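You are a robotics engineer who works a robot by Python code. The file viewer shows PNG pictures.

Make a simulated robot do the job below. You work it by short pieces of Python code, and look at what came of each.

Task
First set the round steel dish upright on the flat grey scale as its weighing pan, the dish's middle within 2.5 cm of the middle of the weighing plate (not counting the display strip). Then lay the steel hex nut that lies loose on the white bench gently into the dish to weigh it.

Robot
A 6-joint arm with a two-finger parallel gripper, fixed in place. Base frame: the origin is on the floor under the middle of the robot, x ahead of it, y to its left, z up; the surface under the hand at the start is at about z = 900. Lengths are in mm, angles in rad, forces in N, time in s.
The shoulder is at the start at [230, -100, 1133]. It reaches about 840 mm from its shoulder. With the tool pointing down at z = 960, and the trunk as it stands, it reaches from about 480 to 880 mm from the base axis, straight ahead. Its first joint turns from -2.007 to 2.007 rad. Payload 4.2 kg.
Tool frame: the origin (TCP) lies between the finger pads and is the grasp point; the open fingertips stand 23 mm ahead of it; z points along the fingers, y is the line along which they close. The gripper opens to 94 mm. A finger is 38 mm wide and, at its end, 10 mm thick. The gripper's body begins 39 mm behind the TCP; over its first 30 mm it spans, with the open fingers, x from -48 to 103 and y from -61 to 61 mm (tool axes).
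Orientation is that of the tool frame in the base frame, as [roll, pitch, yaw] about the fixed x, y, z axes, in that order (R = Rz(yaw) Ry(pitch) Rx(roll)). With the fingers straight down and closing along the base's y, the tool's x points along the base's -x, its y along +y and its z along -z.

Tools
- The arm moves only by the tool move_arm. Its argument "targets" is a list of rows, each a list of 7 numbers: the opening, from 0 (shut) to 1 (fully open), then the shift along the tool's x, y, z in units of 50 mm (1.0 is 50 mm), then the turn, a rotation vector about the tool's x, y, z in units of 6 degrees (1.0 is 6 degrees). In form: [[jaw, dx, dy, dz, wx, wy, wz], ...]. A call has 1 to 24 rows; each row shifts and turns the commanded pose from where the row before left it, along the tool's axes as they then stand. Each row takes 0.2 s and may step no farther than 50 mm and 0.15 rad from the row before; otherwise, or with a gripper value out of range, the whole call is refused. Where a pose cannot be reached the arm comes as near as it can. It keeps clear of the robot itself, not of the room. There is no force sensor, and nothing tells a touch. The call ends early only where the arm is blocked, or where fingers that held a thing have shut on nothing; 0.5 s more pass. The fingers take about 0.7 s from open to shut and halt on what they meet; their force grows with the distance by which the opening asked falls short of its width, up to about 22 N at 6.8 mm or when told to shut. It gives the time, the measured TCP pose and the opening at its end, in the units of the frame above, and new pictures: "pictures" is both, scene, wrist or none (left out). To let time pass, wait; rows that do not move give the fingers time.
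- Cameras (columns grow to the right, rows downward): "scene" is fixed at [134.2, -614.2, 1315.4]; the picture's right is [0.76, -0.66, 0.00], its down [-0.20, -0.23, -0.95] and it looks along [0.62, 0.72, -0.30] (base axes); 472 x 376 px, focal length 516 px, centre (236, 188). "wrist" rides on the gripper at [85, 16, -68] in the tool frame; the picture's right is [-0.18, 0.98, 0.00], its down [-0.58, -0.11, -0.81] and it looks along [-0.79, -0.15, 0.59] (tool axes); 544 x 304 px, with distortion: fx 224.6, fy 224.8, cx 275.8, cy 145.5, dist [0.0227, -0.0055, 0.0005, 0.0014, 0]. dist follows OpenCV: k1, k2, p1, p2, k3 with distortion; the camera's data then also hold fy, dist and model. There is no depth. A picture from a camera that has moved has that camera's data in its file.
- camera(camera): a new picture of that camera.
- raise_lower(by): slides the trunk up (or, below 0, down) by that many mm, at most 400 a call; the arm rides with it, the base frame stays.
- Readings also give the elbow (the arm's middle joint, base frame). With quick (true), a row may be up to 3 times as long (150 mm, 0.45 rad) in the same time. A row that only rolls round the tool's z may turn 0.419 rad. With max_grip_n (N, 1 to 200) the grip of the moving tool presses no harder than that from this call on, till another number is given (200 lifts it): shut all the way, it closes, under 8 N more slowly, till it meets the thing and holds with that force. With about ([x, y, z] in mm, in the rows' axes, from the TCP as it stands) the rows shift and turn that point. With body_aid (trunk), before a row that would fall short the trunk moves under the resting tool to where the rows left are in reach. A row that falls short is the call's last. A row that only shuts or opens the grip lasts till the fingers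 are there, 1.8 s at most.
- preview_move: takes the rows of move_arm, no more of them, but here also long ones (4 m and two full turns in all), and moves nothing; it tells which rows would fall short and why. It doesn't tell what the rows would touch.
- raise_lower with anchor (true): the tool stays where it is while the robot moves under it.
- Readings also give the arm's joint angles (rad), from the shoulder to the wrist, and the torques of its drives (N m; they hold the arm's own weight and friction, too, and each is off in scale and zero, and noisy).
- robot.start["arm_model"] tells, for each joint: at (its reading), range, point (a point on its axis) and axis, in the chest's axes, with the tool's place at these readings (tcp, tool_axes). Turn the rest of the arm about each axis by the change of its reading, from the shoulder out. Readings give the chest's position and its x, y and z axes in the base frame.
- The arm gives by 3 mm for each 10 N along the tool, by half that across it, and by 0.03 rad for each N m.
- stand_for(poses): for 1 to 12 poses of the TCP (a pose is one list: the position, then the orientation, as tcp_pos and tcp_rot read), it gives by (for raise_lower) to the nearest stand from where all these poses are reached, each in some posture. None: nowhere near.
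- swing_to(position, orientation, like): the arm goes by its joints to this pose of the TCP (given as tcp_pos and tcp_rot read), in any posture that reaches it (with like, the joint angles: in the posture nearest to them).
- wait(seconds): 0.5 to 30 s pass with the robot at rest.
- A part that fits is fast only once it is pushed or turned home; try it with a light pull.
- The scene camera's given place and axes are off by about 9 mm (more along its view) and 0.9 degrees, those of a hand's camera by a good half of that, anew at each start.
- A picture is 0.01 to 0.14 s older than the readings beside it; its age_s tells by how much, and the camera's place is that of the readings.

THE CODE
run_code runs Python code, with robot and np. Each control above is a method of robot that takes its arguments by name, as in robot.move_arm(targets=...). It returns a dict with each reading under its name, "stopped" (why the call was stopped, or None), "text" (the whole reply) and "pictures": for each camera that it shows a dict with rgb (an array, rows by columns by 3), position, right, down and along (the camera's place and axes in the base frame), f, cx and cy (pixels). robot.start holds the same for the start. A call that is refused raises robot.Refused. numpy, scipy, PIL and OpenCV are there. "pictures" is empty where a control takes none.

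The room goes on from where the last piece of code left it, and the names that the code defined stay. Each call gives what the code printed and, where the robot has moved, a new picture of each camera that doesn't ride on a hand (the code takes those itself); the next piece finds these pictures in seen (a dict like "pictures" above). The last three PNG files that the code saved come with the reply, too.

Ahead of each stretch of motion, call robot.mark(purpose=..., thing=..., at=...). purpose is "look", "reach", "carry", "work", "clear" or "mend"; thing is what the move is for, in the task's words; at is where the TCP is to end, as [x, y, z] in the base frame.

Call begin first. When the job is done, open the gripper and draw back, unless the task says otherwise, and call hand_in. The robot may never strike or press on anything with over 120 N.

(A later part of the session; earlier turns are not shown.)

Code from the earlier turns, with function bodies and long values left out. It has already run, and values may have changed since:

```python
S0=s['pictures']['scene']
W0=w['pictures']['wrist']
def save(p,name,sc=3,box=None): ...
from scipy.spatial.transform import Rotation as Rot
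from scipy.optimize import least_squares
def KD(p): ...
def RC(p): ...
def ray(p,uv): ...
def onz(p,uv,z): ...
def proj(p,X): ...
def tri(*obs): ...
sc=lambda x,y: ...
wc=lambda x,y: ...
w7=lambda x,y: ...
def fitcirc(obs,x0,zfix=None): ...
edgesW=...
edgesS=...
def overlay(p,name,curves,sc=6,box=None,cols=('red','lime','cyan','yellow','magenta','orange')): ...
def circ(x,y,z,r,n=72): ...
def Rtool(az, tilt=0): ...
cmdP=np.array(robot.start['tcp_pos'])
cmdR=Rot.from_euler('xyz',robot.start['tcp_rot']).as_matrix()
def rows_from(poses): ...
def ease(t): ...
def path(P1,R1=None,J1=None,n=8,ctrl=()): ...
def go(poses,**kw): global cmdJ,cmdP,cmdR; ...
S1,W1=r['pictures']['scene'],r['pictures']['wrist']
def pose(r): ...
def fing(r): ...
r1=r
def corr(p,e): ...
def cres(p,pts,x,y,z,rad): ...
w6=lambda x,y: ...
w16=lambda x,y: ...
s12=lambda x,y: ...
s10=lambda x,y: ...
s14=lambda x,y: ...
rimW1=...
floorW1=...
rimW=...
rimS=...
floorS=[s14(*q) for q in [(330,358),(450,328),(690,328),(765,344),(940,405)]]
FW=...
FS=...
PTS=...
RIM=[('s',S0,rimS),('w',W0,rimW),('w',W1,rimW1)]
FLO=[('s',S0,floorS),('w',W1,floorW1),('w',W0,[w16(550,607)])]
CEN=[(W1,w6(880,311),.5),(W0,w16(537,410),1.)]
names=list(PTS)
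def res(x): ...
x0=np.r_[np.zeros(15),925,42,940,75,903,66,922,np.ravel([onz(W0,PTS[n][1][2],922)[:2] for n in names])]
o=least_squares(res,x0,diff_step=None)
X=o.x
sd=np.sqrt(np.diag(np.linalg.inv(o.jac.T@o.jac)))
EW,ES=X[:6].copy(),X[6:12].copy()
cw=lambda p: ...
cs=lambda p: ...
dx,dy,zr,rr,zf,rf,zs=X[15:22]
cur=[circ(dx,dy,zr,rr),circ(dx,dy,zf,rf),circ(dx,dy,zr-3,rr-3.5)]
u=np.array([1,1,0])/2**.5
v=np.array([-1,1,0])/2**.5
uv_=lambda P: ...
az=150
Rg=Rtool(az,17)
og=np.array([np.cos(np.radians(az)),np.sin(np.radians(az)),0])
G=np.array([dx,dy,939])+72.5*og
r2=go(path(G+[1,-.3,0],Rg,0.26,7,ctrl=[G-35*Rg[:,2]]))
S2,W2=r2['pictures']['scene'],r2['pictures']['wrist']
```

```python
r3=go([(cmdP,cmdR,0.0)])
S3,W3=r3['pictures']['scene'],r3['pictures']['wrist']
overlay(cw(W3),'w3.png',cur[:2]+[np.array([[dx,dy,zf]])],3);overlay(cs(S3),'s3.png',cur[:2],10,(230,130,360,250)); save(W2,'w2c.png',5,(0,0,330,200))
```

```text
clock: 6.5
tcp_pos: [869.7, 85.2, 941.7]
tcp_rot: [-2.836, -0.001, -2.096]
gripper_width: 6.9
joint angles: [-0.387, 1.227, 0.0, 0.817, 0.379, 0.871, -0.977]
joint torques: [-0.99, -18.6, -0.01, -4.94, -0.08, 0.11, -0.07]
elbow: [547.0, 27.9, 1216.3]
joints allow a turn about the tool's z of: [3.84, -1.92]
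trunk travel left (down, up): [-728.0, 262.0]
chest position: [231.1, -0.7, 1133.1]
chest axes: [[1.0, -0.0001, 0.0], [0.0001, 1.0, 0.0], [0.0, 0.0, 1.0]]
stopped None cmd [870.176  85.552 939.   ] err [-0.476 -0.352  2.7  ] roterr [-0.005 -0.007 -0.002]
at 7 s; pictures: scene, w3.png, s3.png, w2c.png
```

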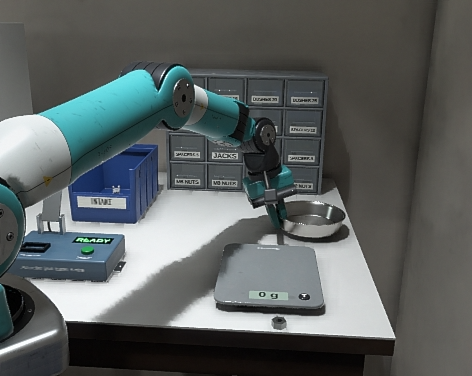

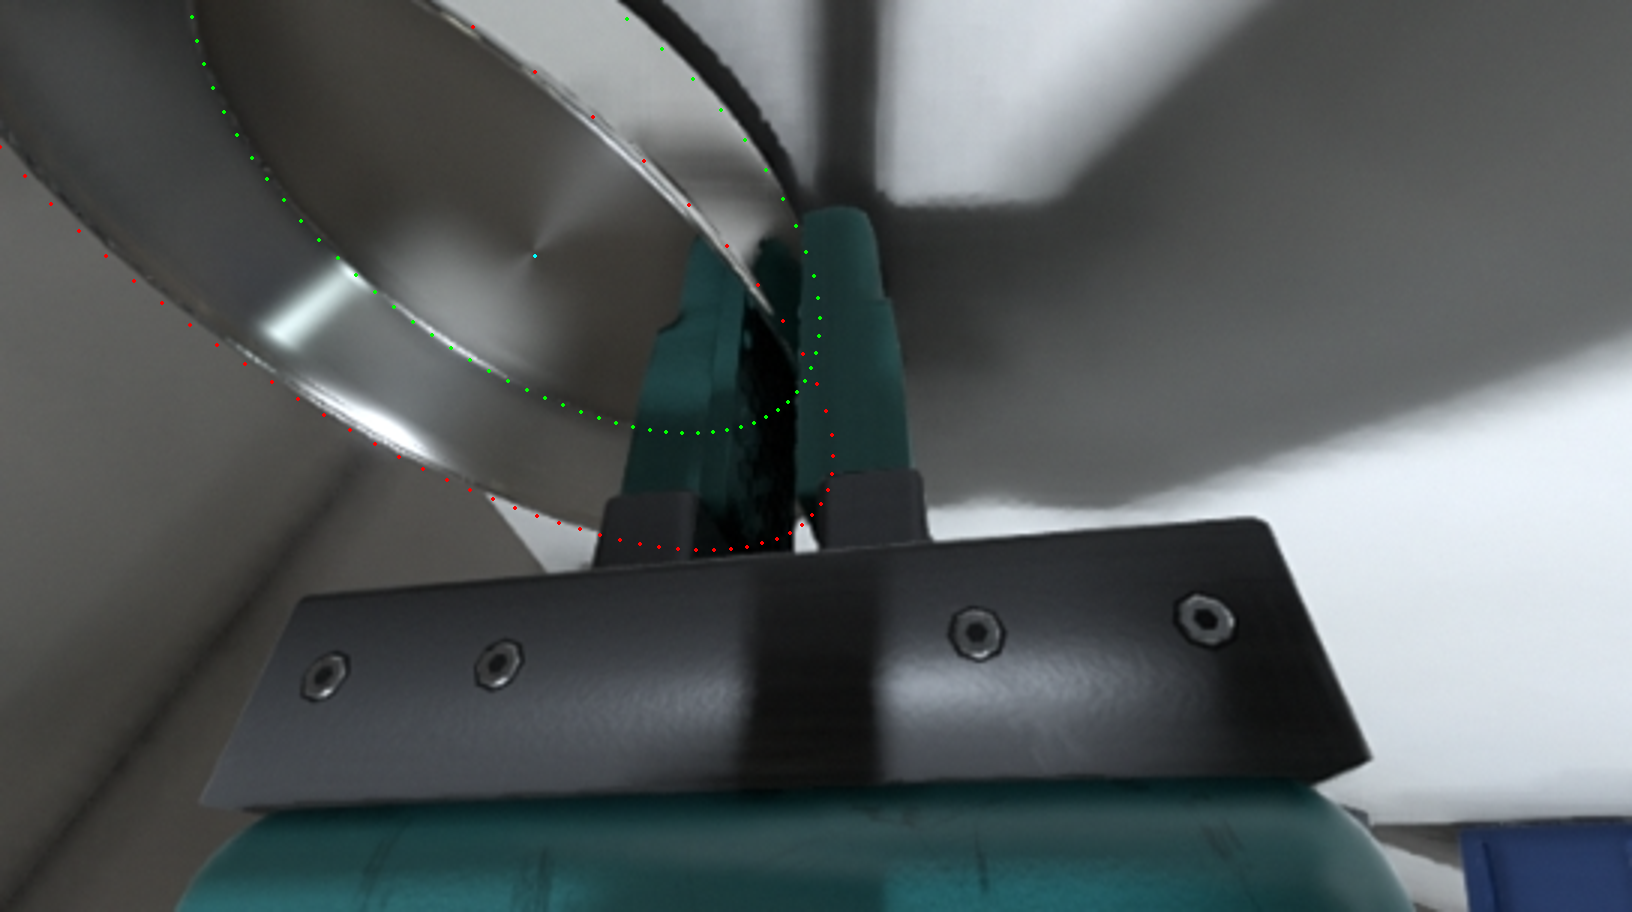

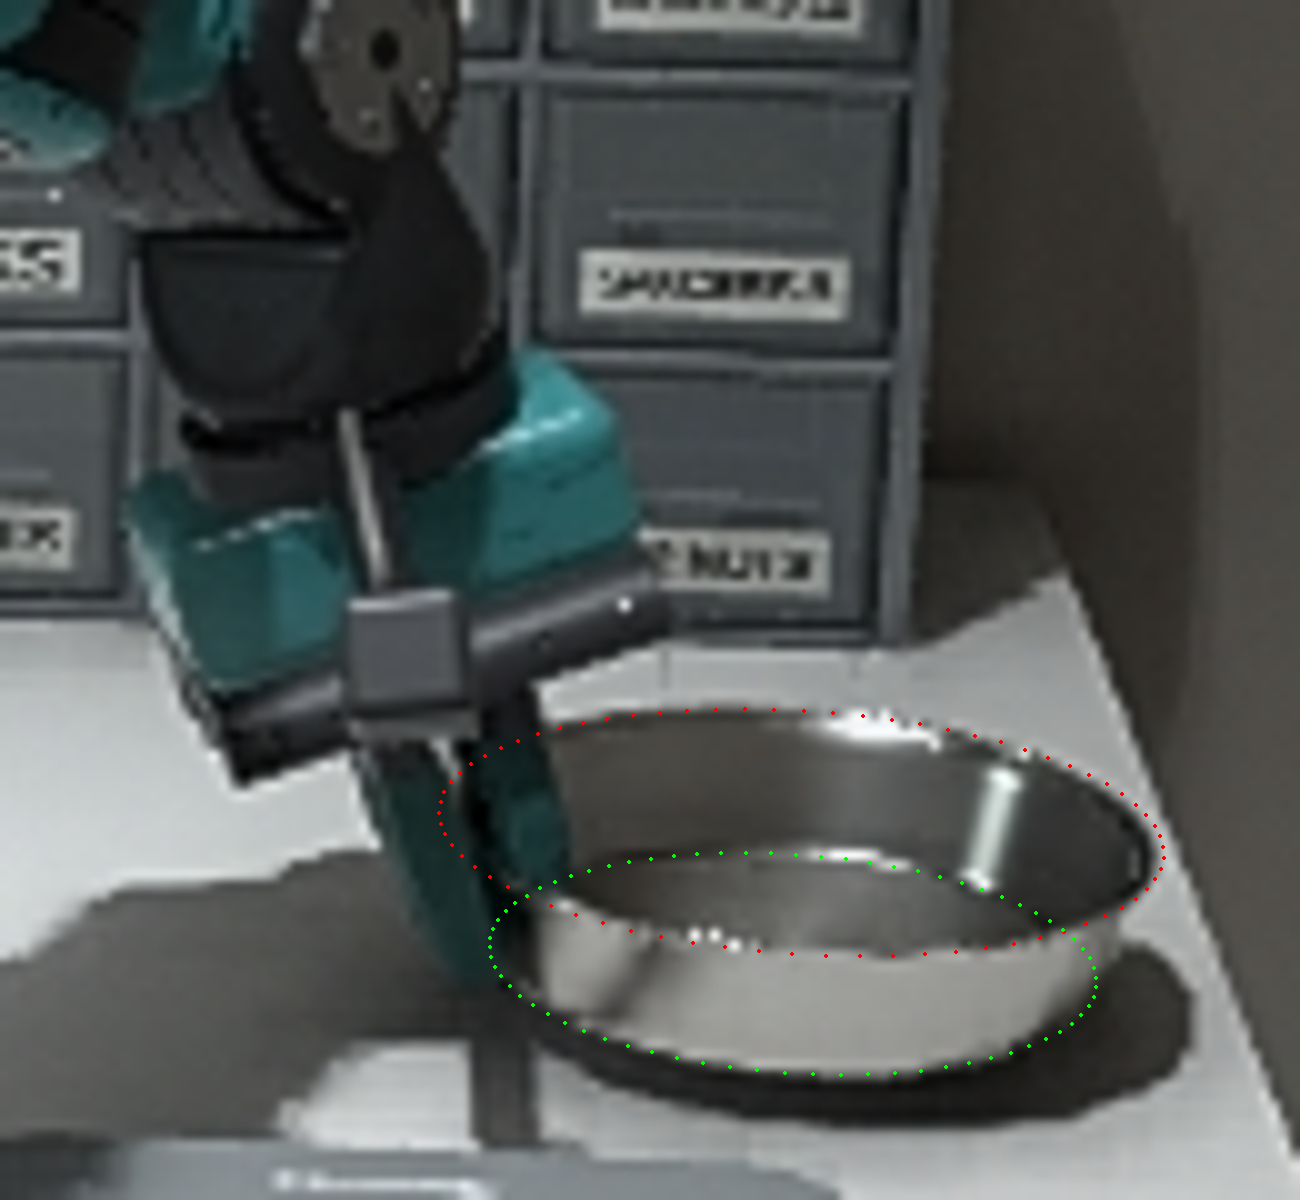

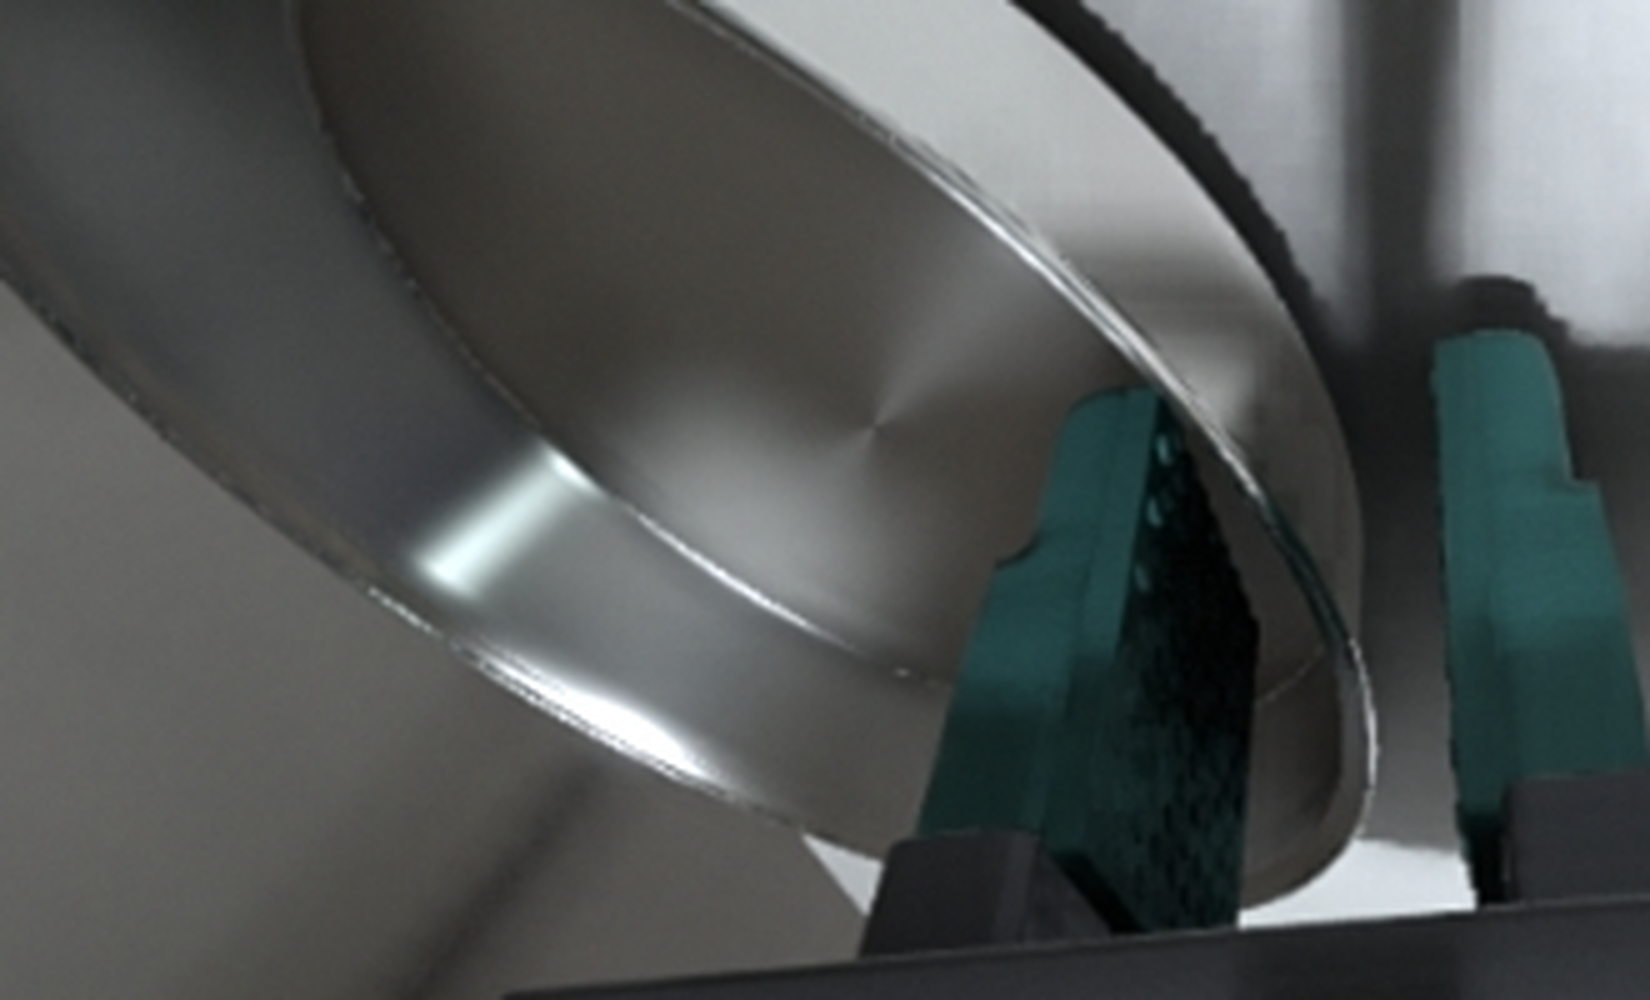

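```python
T=483*u-537.5*v
Gp=T+72.5*og+[0,0,958]
robot.mark(purpose='carry',thing='round steel dish',at=[float(a) for a in Gp])
H=Gp+[0,0,35]
r4=go(path(H,Rtool(150,20),0.0,14,ctrl=[cmdP+[0,0,90],H+[15,10,45]]))
S4,W4=r4['pictures']['scene'],r4['pictures']['wrist']
P2,R2=pose(r2)
def held(r,c):
    P,R=pose(r); return P+((c-P2)@R2)@R.T
overlay(cw(W4),'w4.png',[held(r4,c) for c in cur[:2]+[np.array([[dx,dy,zf]])]],3);overlay(cs(S4),'s4.png',[held(r4,c) for c in cur[:2]]+[fing(r4)],7,(170,150,350,340))
```

```text
clock: 9.6
tcp_pos: [657.5, -2.0, 993.7]
tcp_rot: [-2.797, 0.0, -2.092]
gripper_width: 6.2
joint angles: [-0.382, 0.555, 0.0, 2.082, 0.281, 0.274, -0.775]
joint torques: [0.28, -13.65, -0.11, -4.66, 0.61, -0.39, 0.01]
elbow: [429.2, -19.7, 1410.1]
joints allow a turn about the tool's z of: [3.665, -2.094]
trunk travel left (down, up): [-728.0, 262.0]
chest position: [231.3, -0.7, 1132.9]
chest axes: [[1.0, 0.0, -0.0002], [0.0, 1.0, 0.0001], [0.0002, -0.0001, 1.0]]
stopped None cmd [658.816  -2.287 993.   ] err [-1.316  0.287  0.7  ] roterr [0.002 0.004 0.002]
at 10 s; pictures: scene, w4.png, s4.png
```

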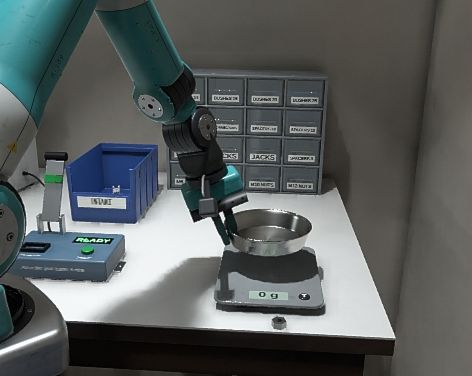

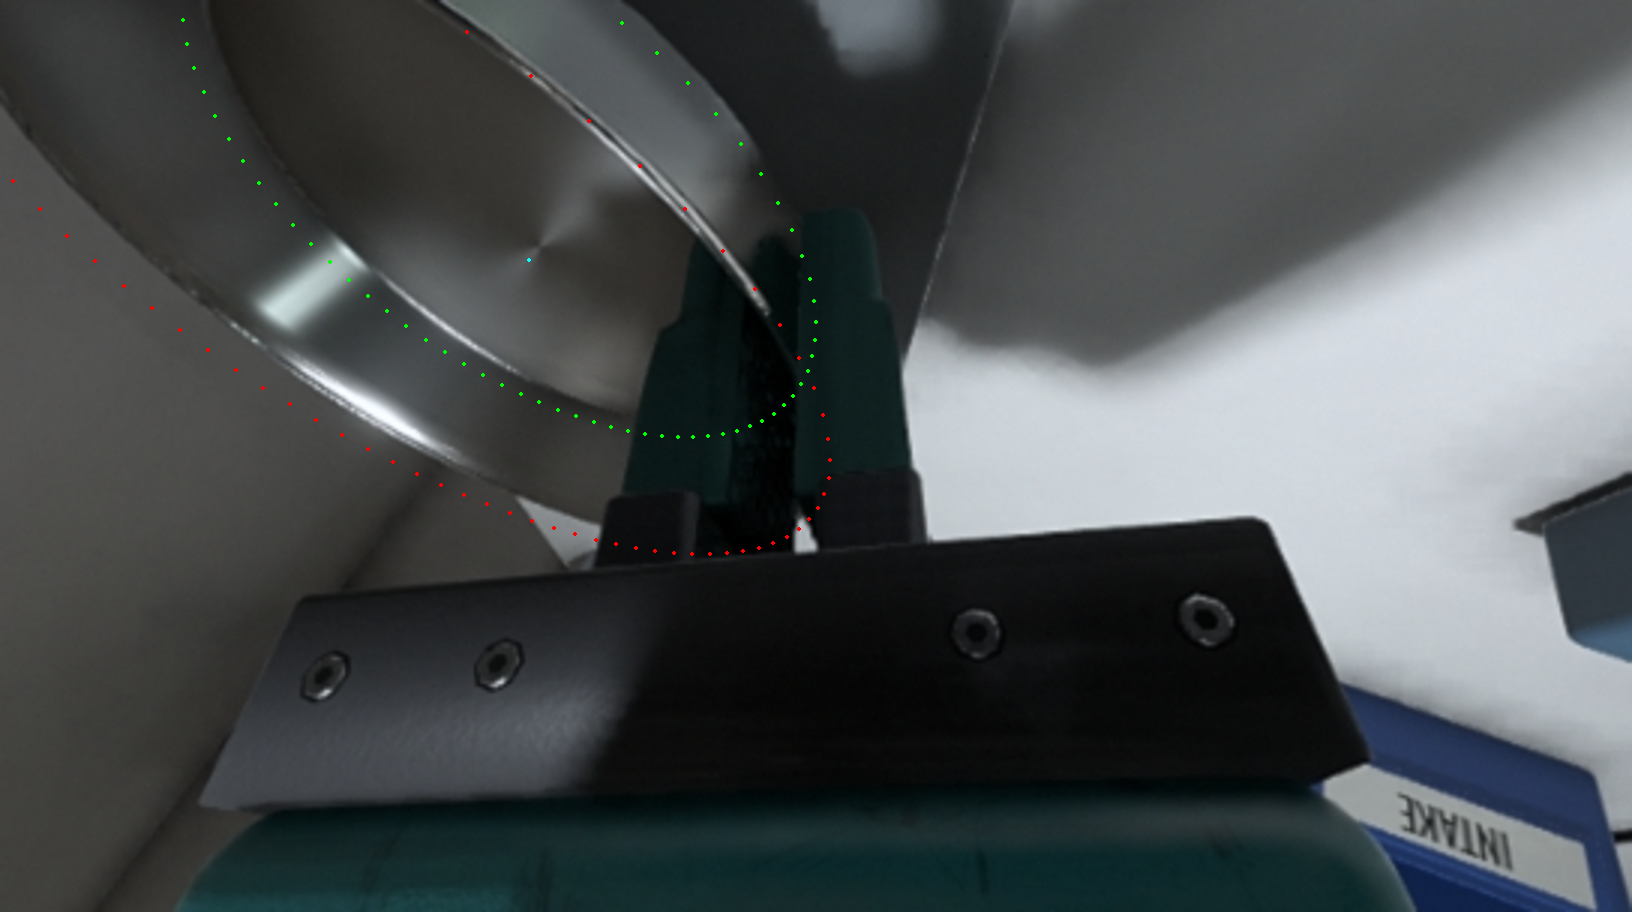

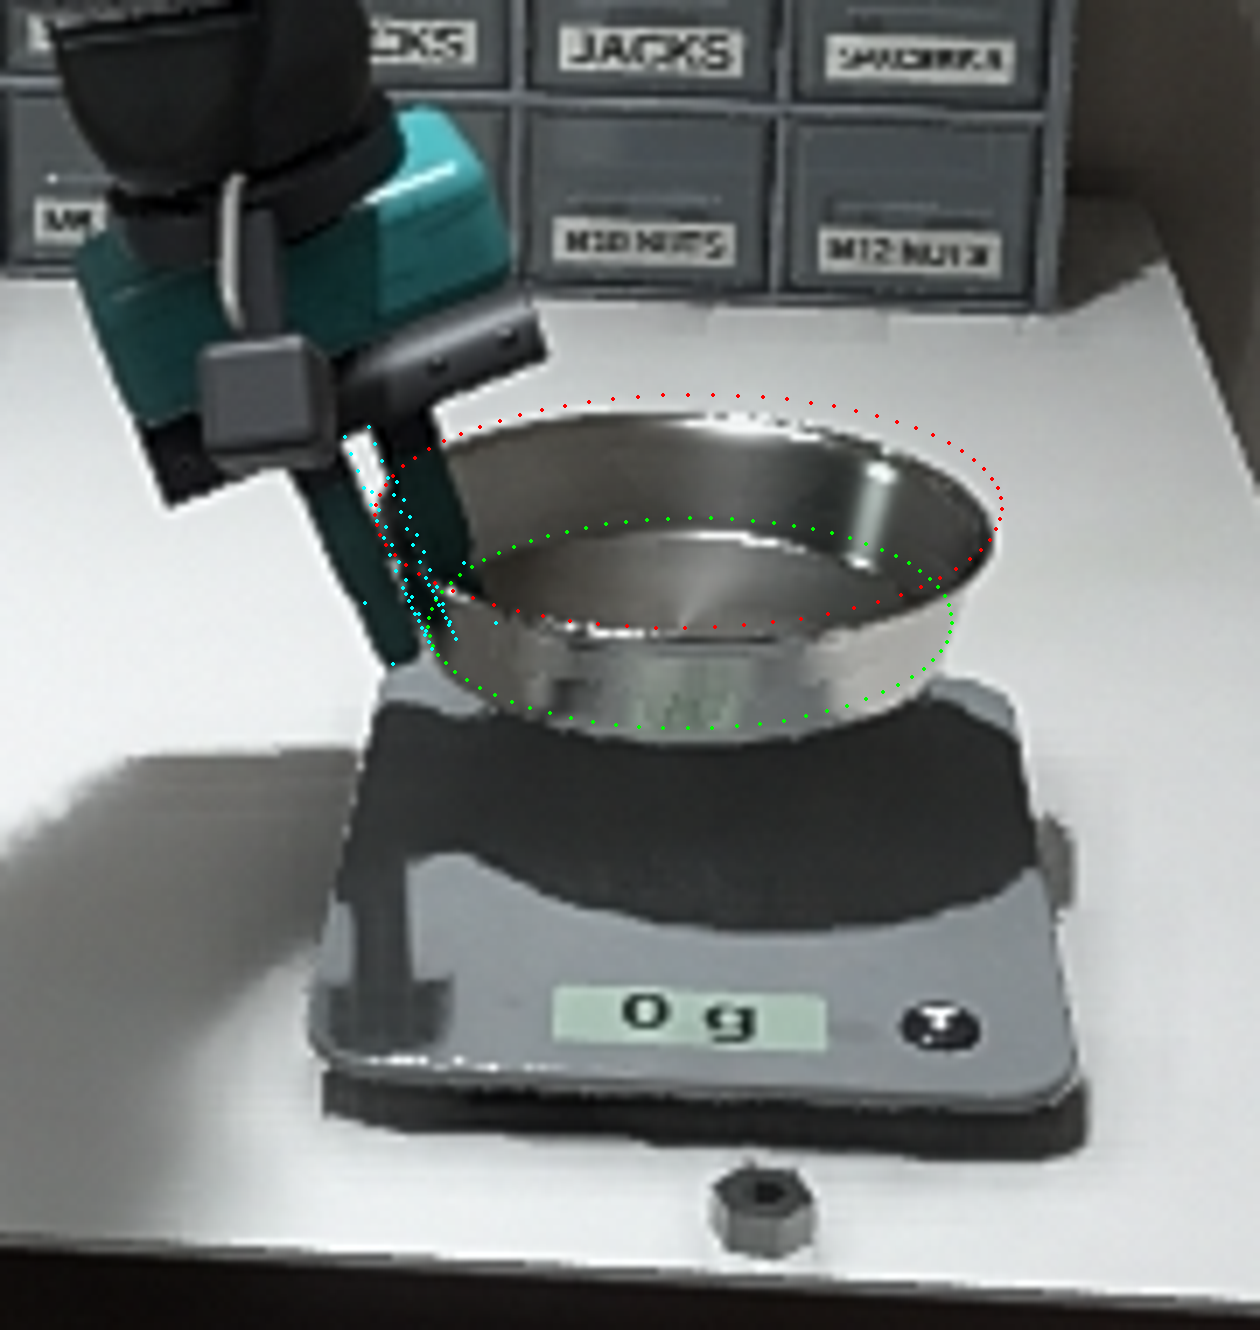

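```python
def gam(p,g=0.6):
    q=dict(p);q['rgb']=(255*(p['rgb']/255.)**g);return q
save(gam(W4),'w4c.png',5,(0,0,345,200)); save(gam(S4,.7),'s4c.png',12,(180,180,320,265)); save(gam(W0,.7),'w0c.png',6,(335,0,544,220))
```

```text
at 10 s; pictures: w4c.png, s4c.png, w0c.png
```

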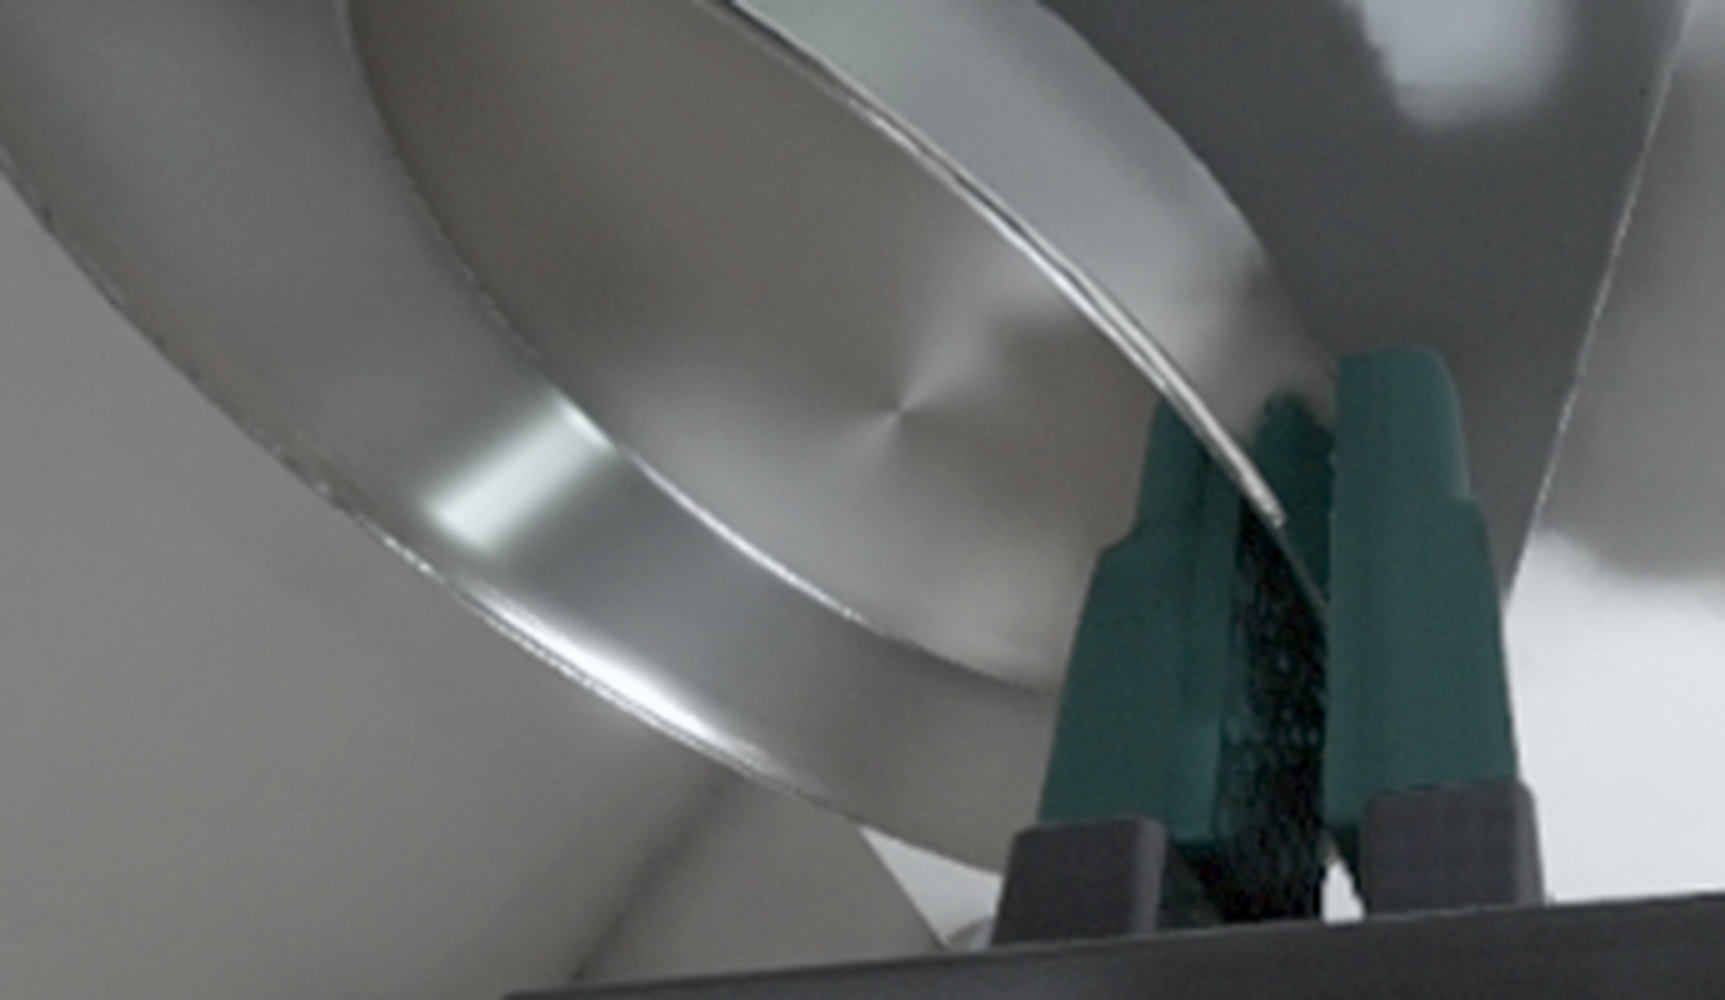

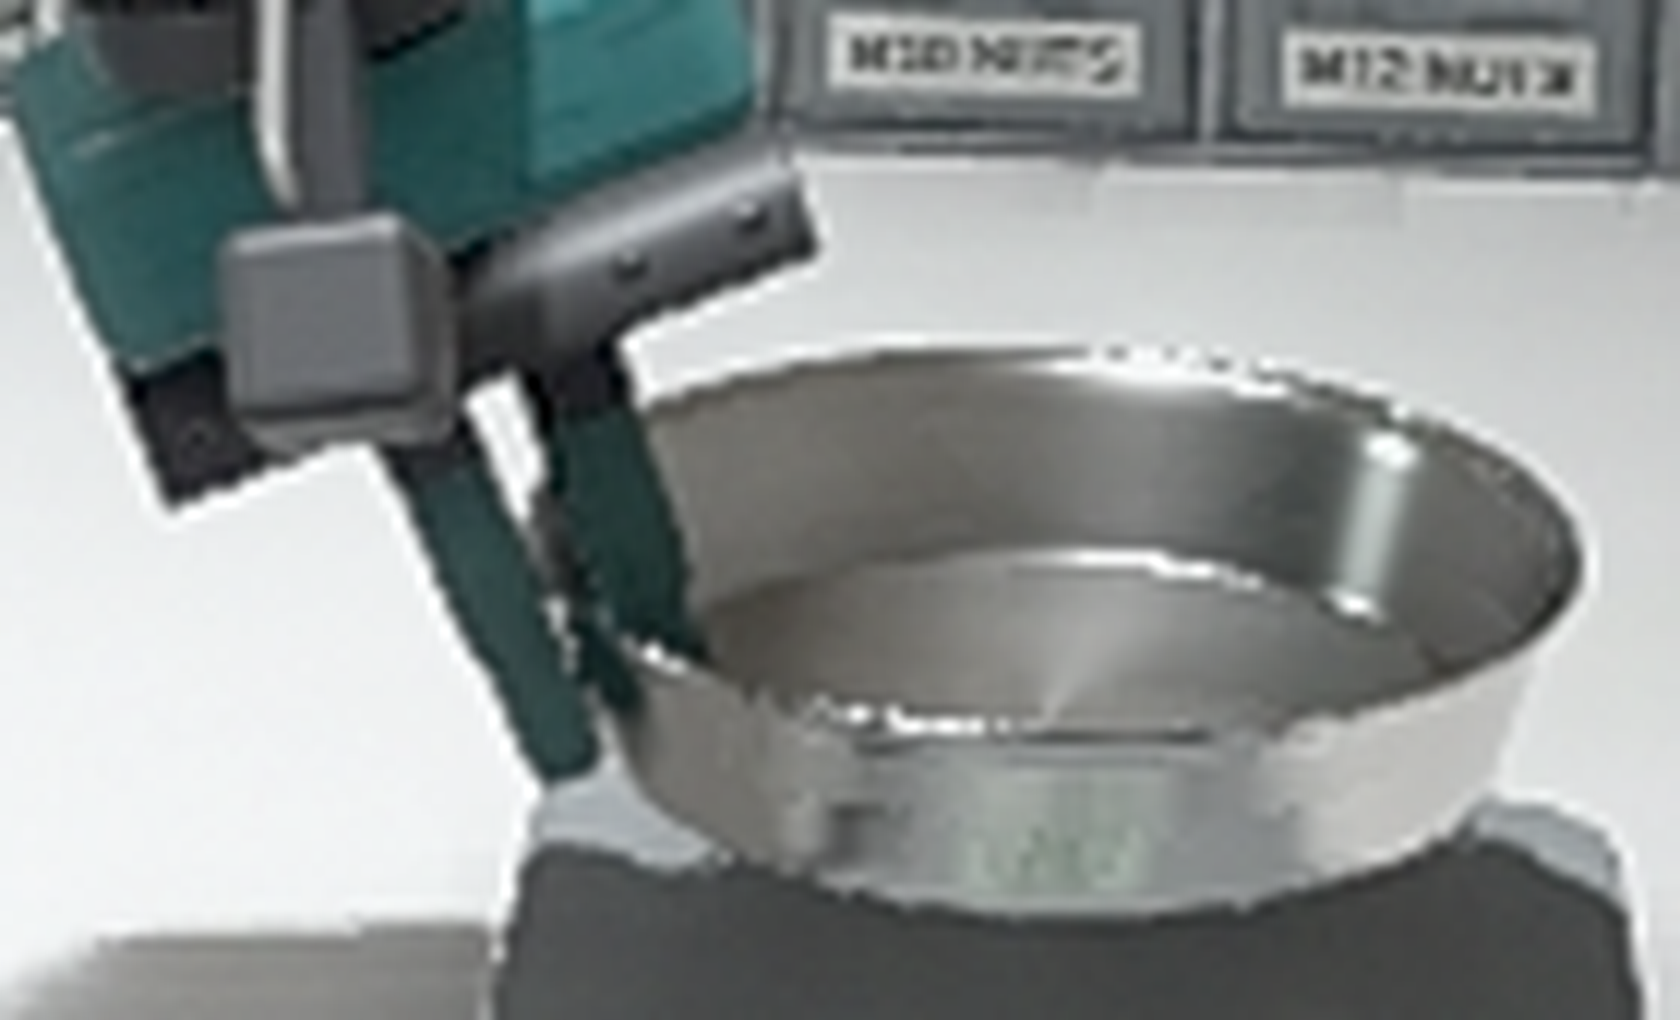

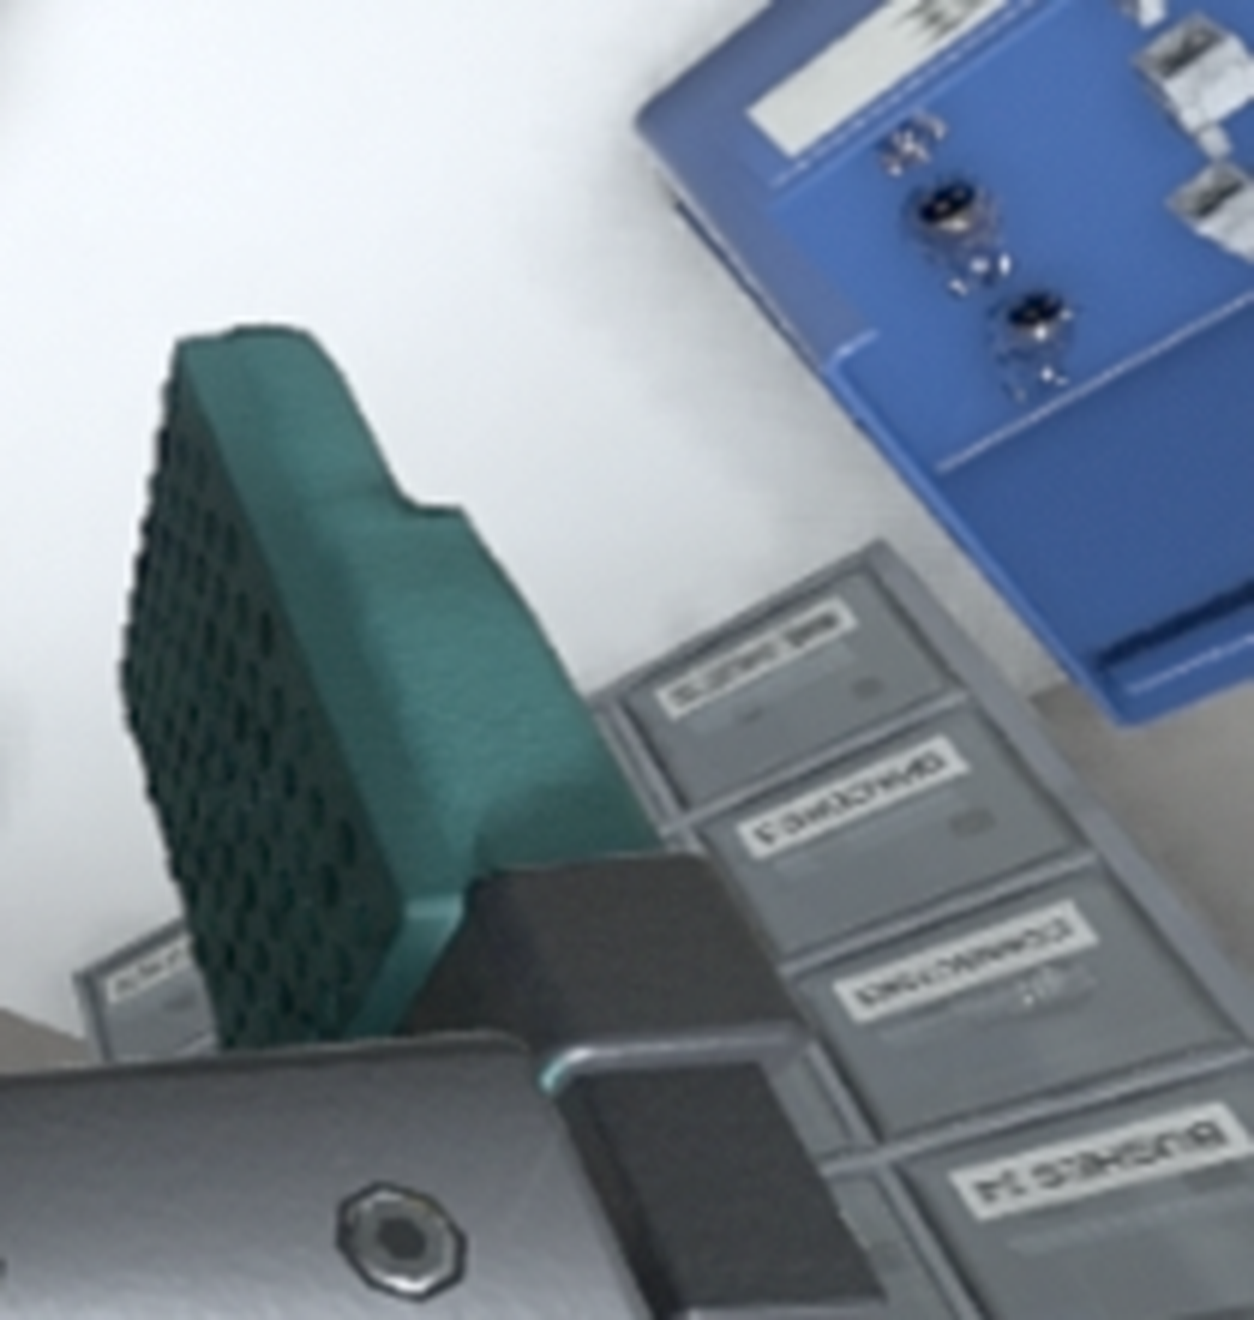

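```python
save(gam(S0,.8),'s0c.png',8,(155,60,340,205)); save(gam(S0,.8),'s0d.png',9,(0,135,170,290)); save(gam(W4,.7),'w4d.png',8,(420,140,544,304))
```

```text
at 10 s; pictures: s0c.png, s0d.png, w4d.png
```

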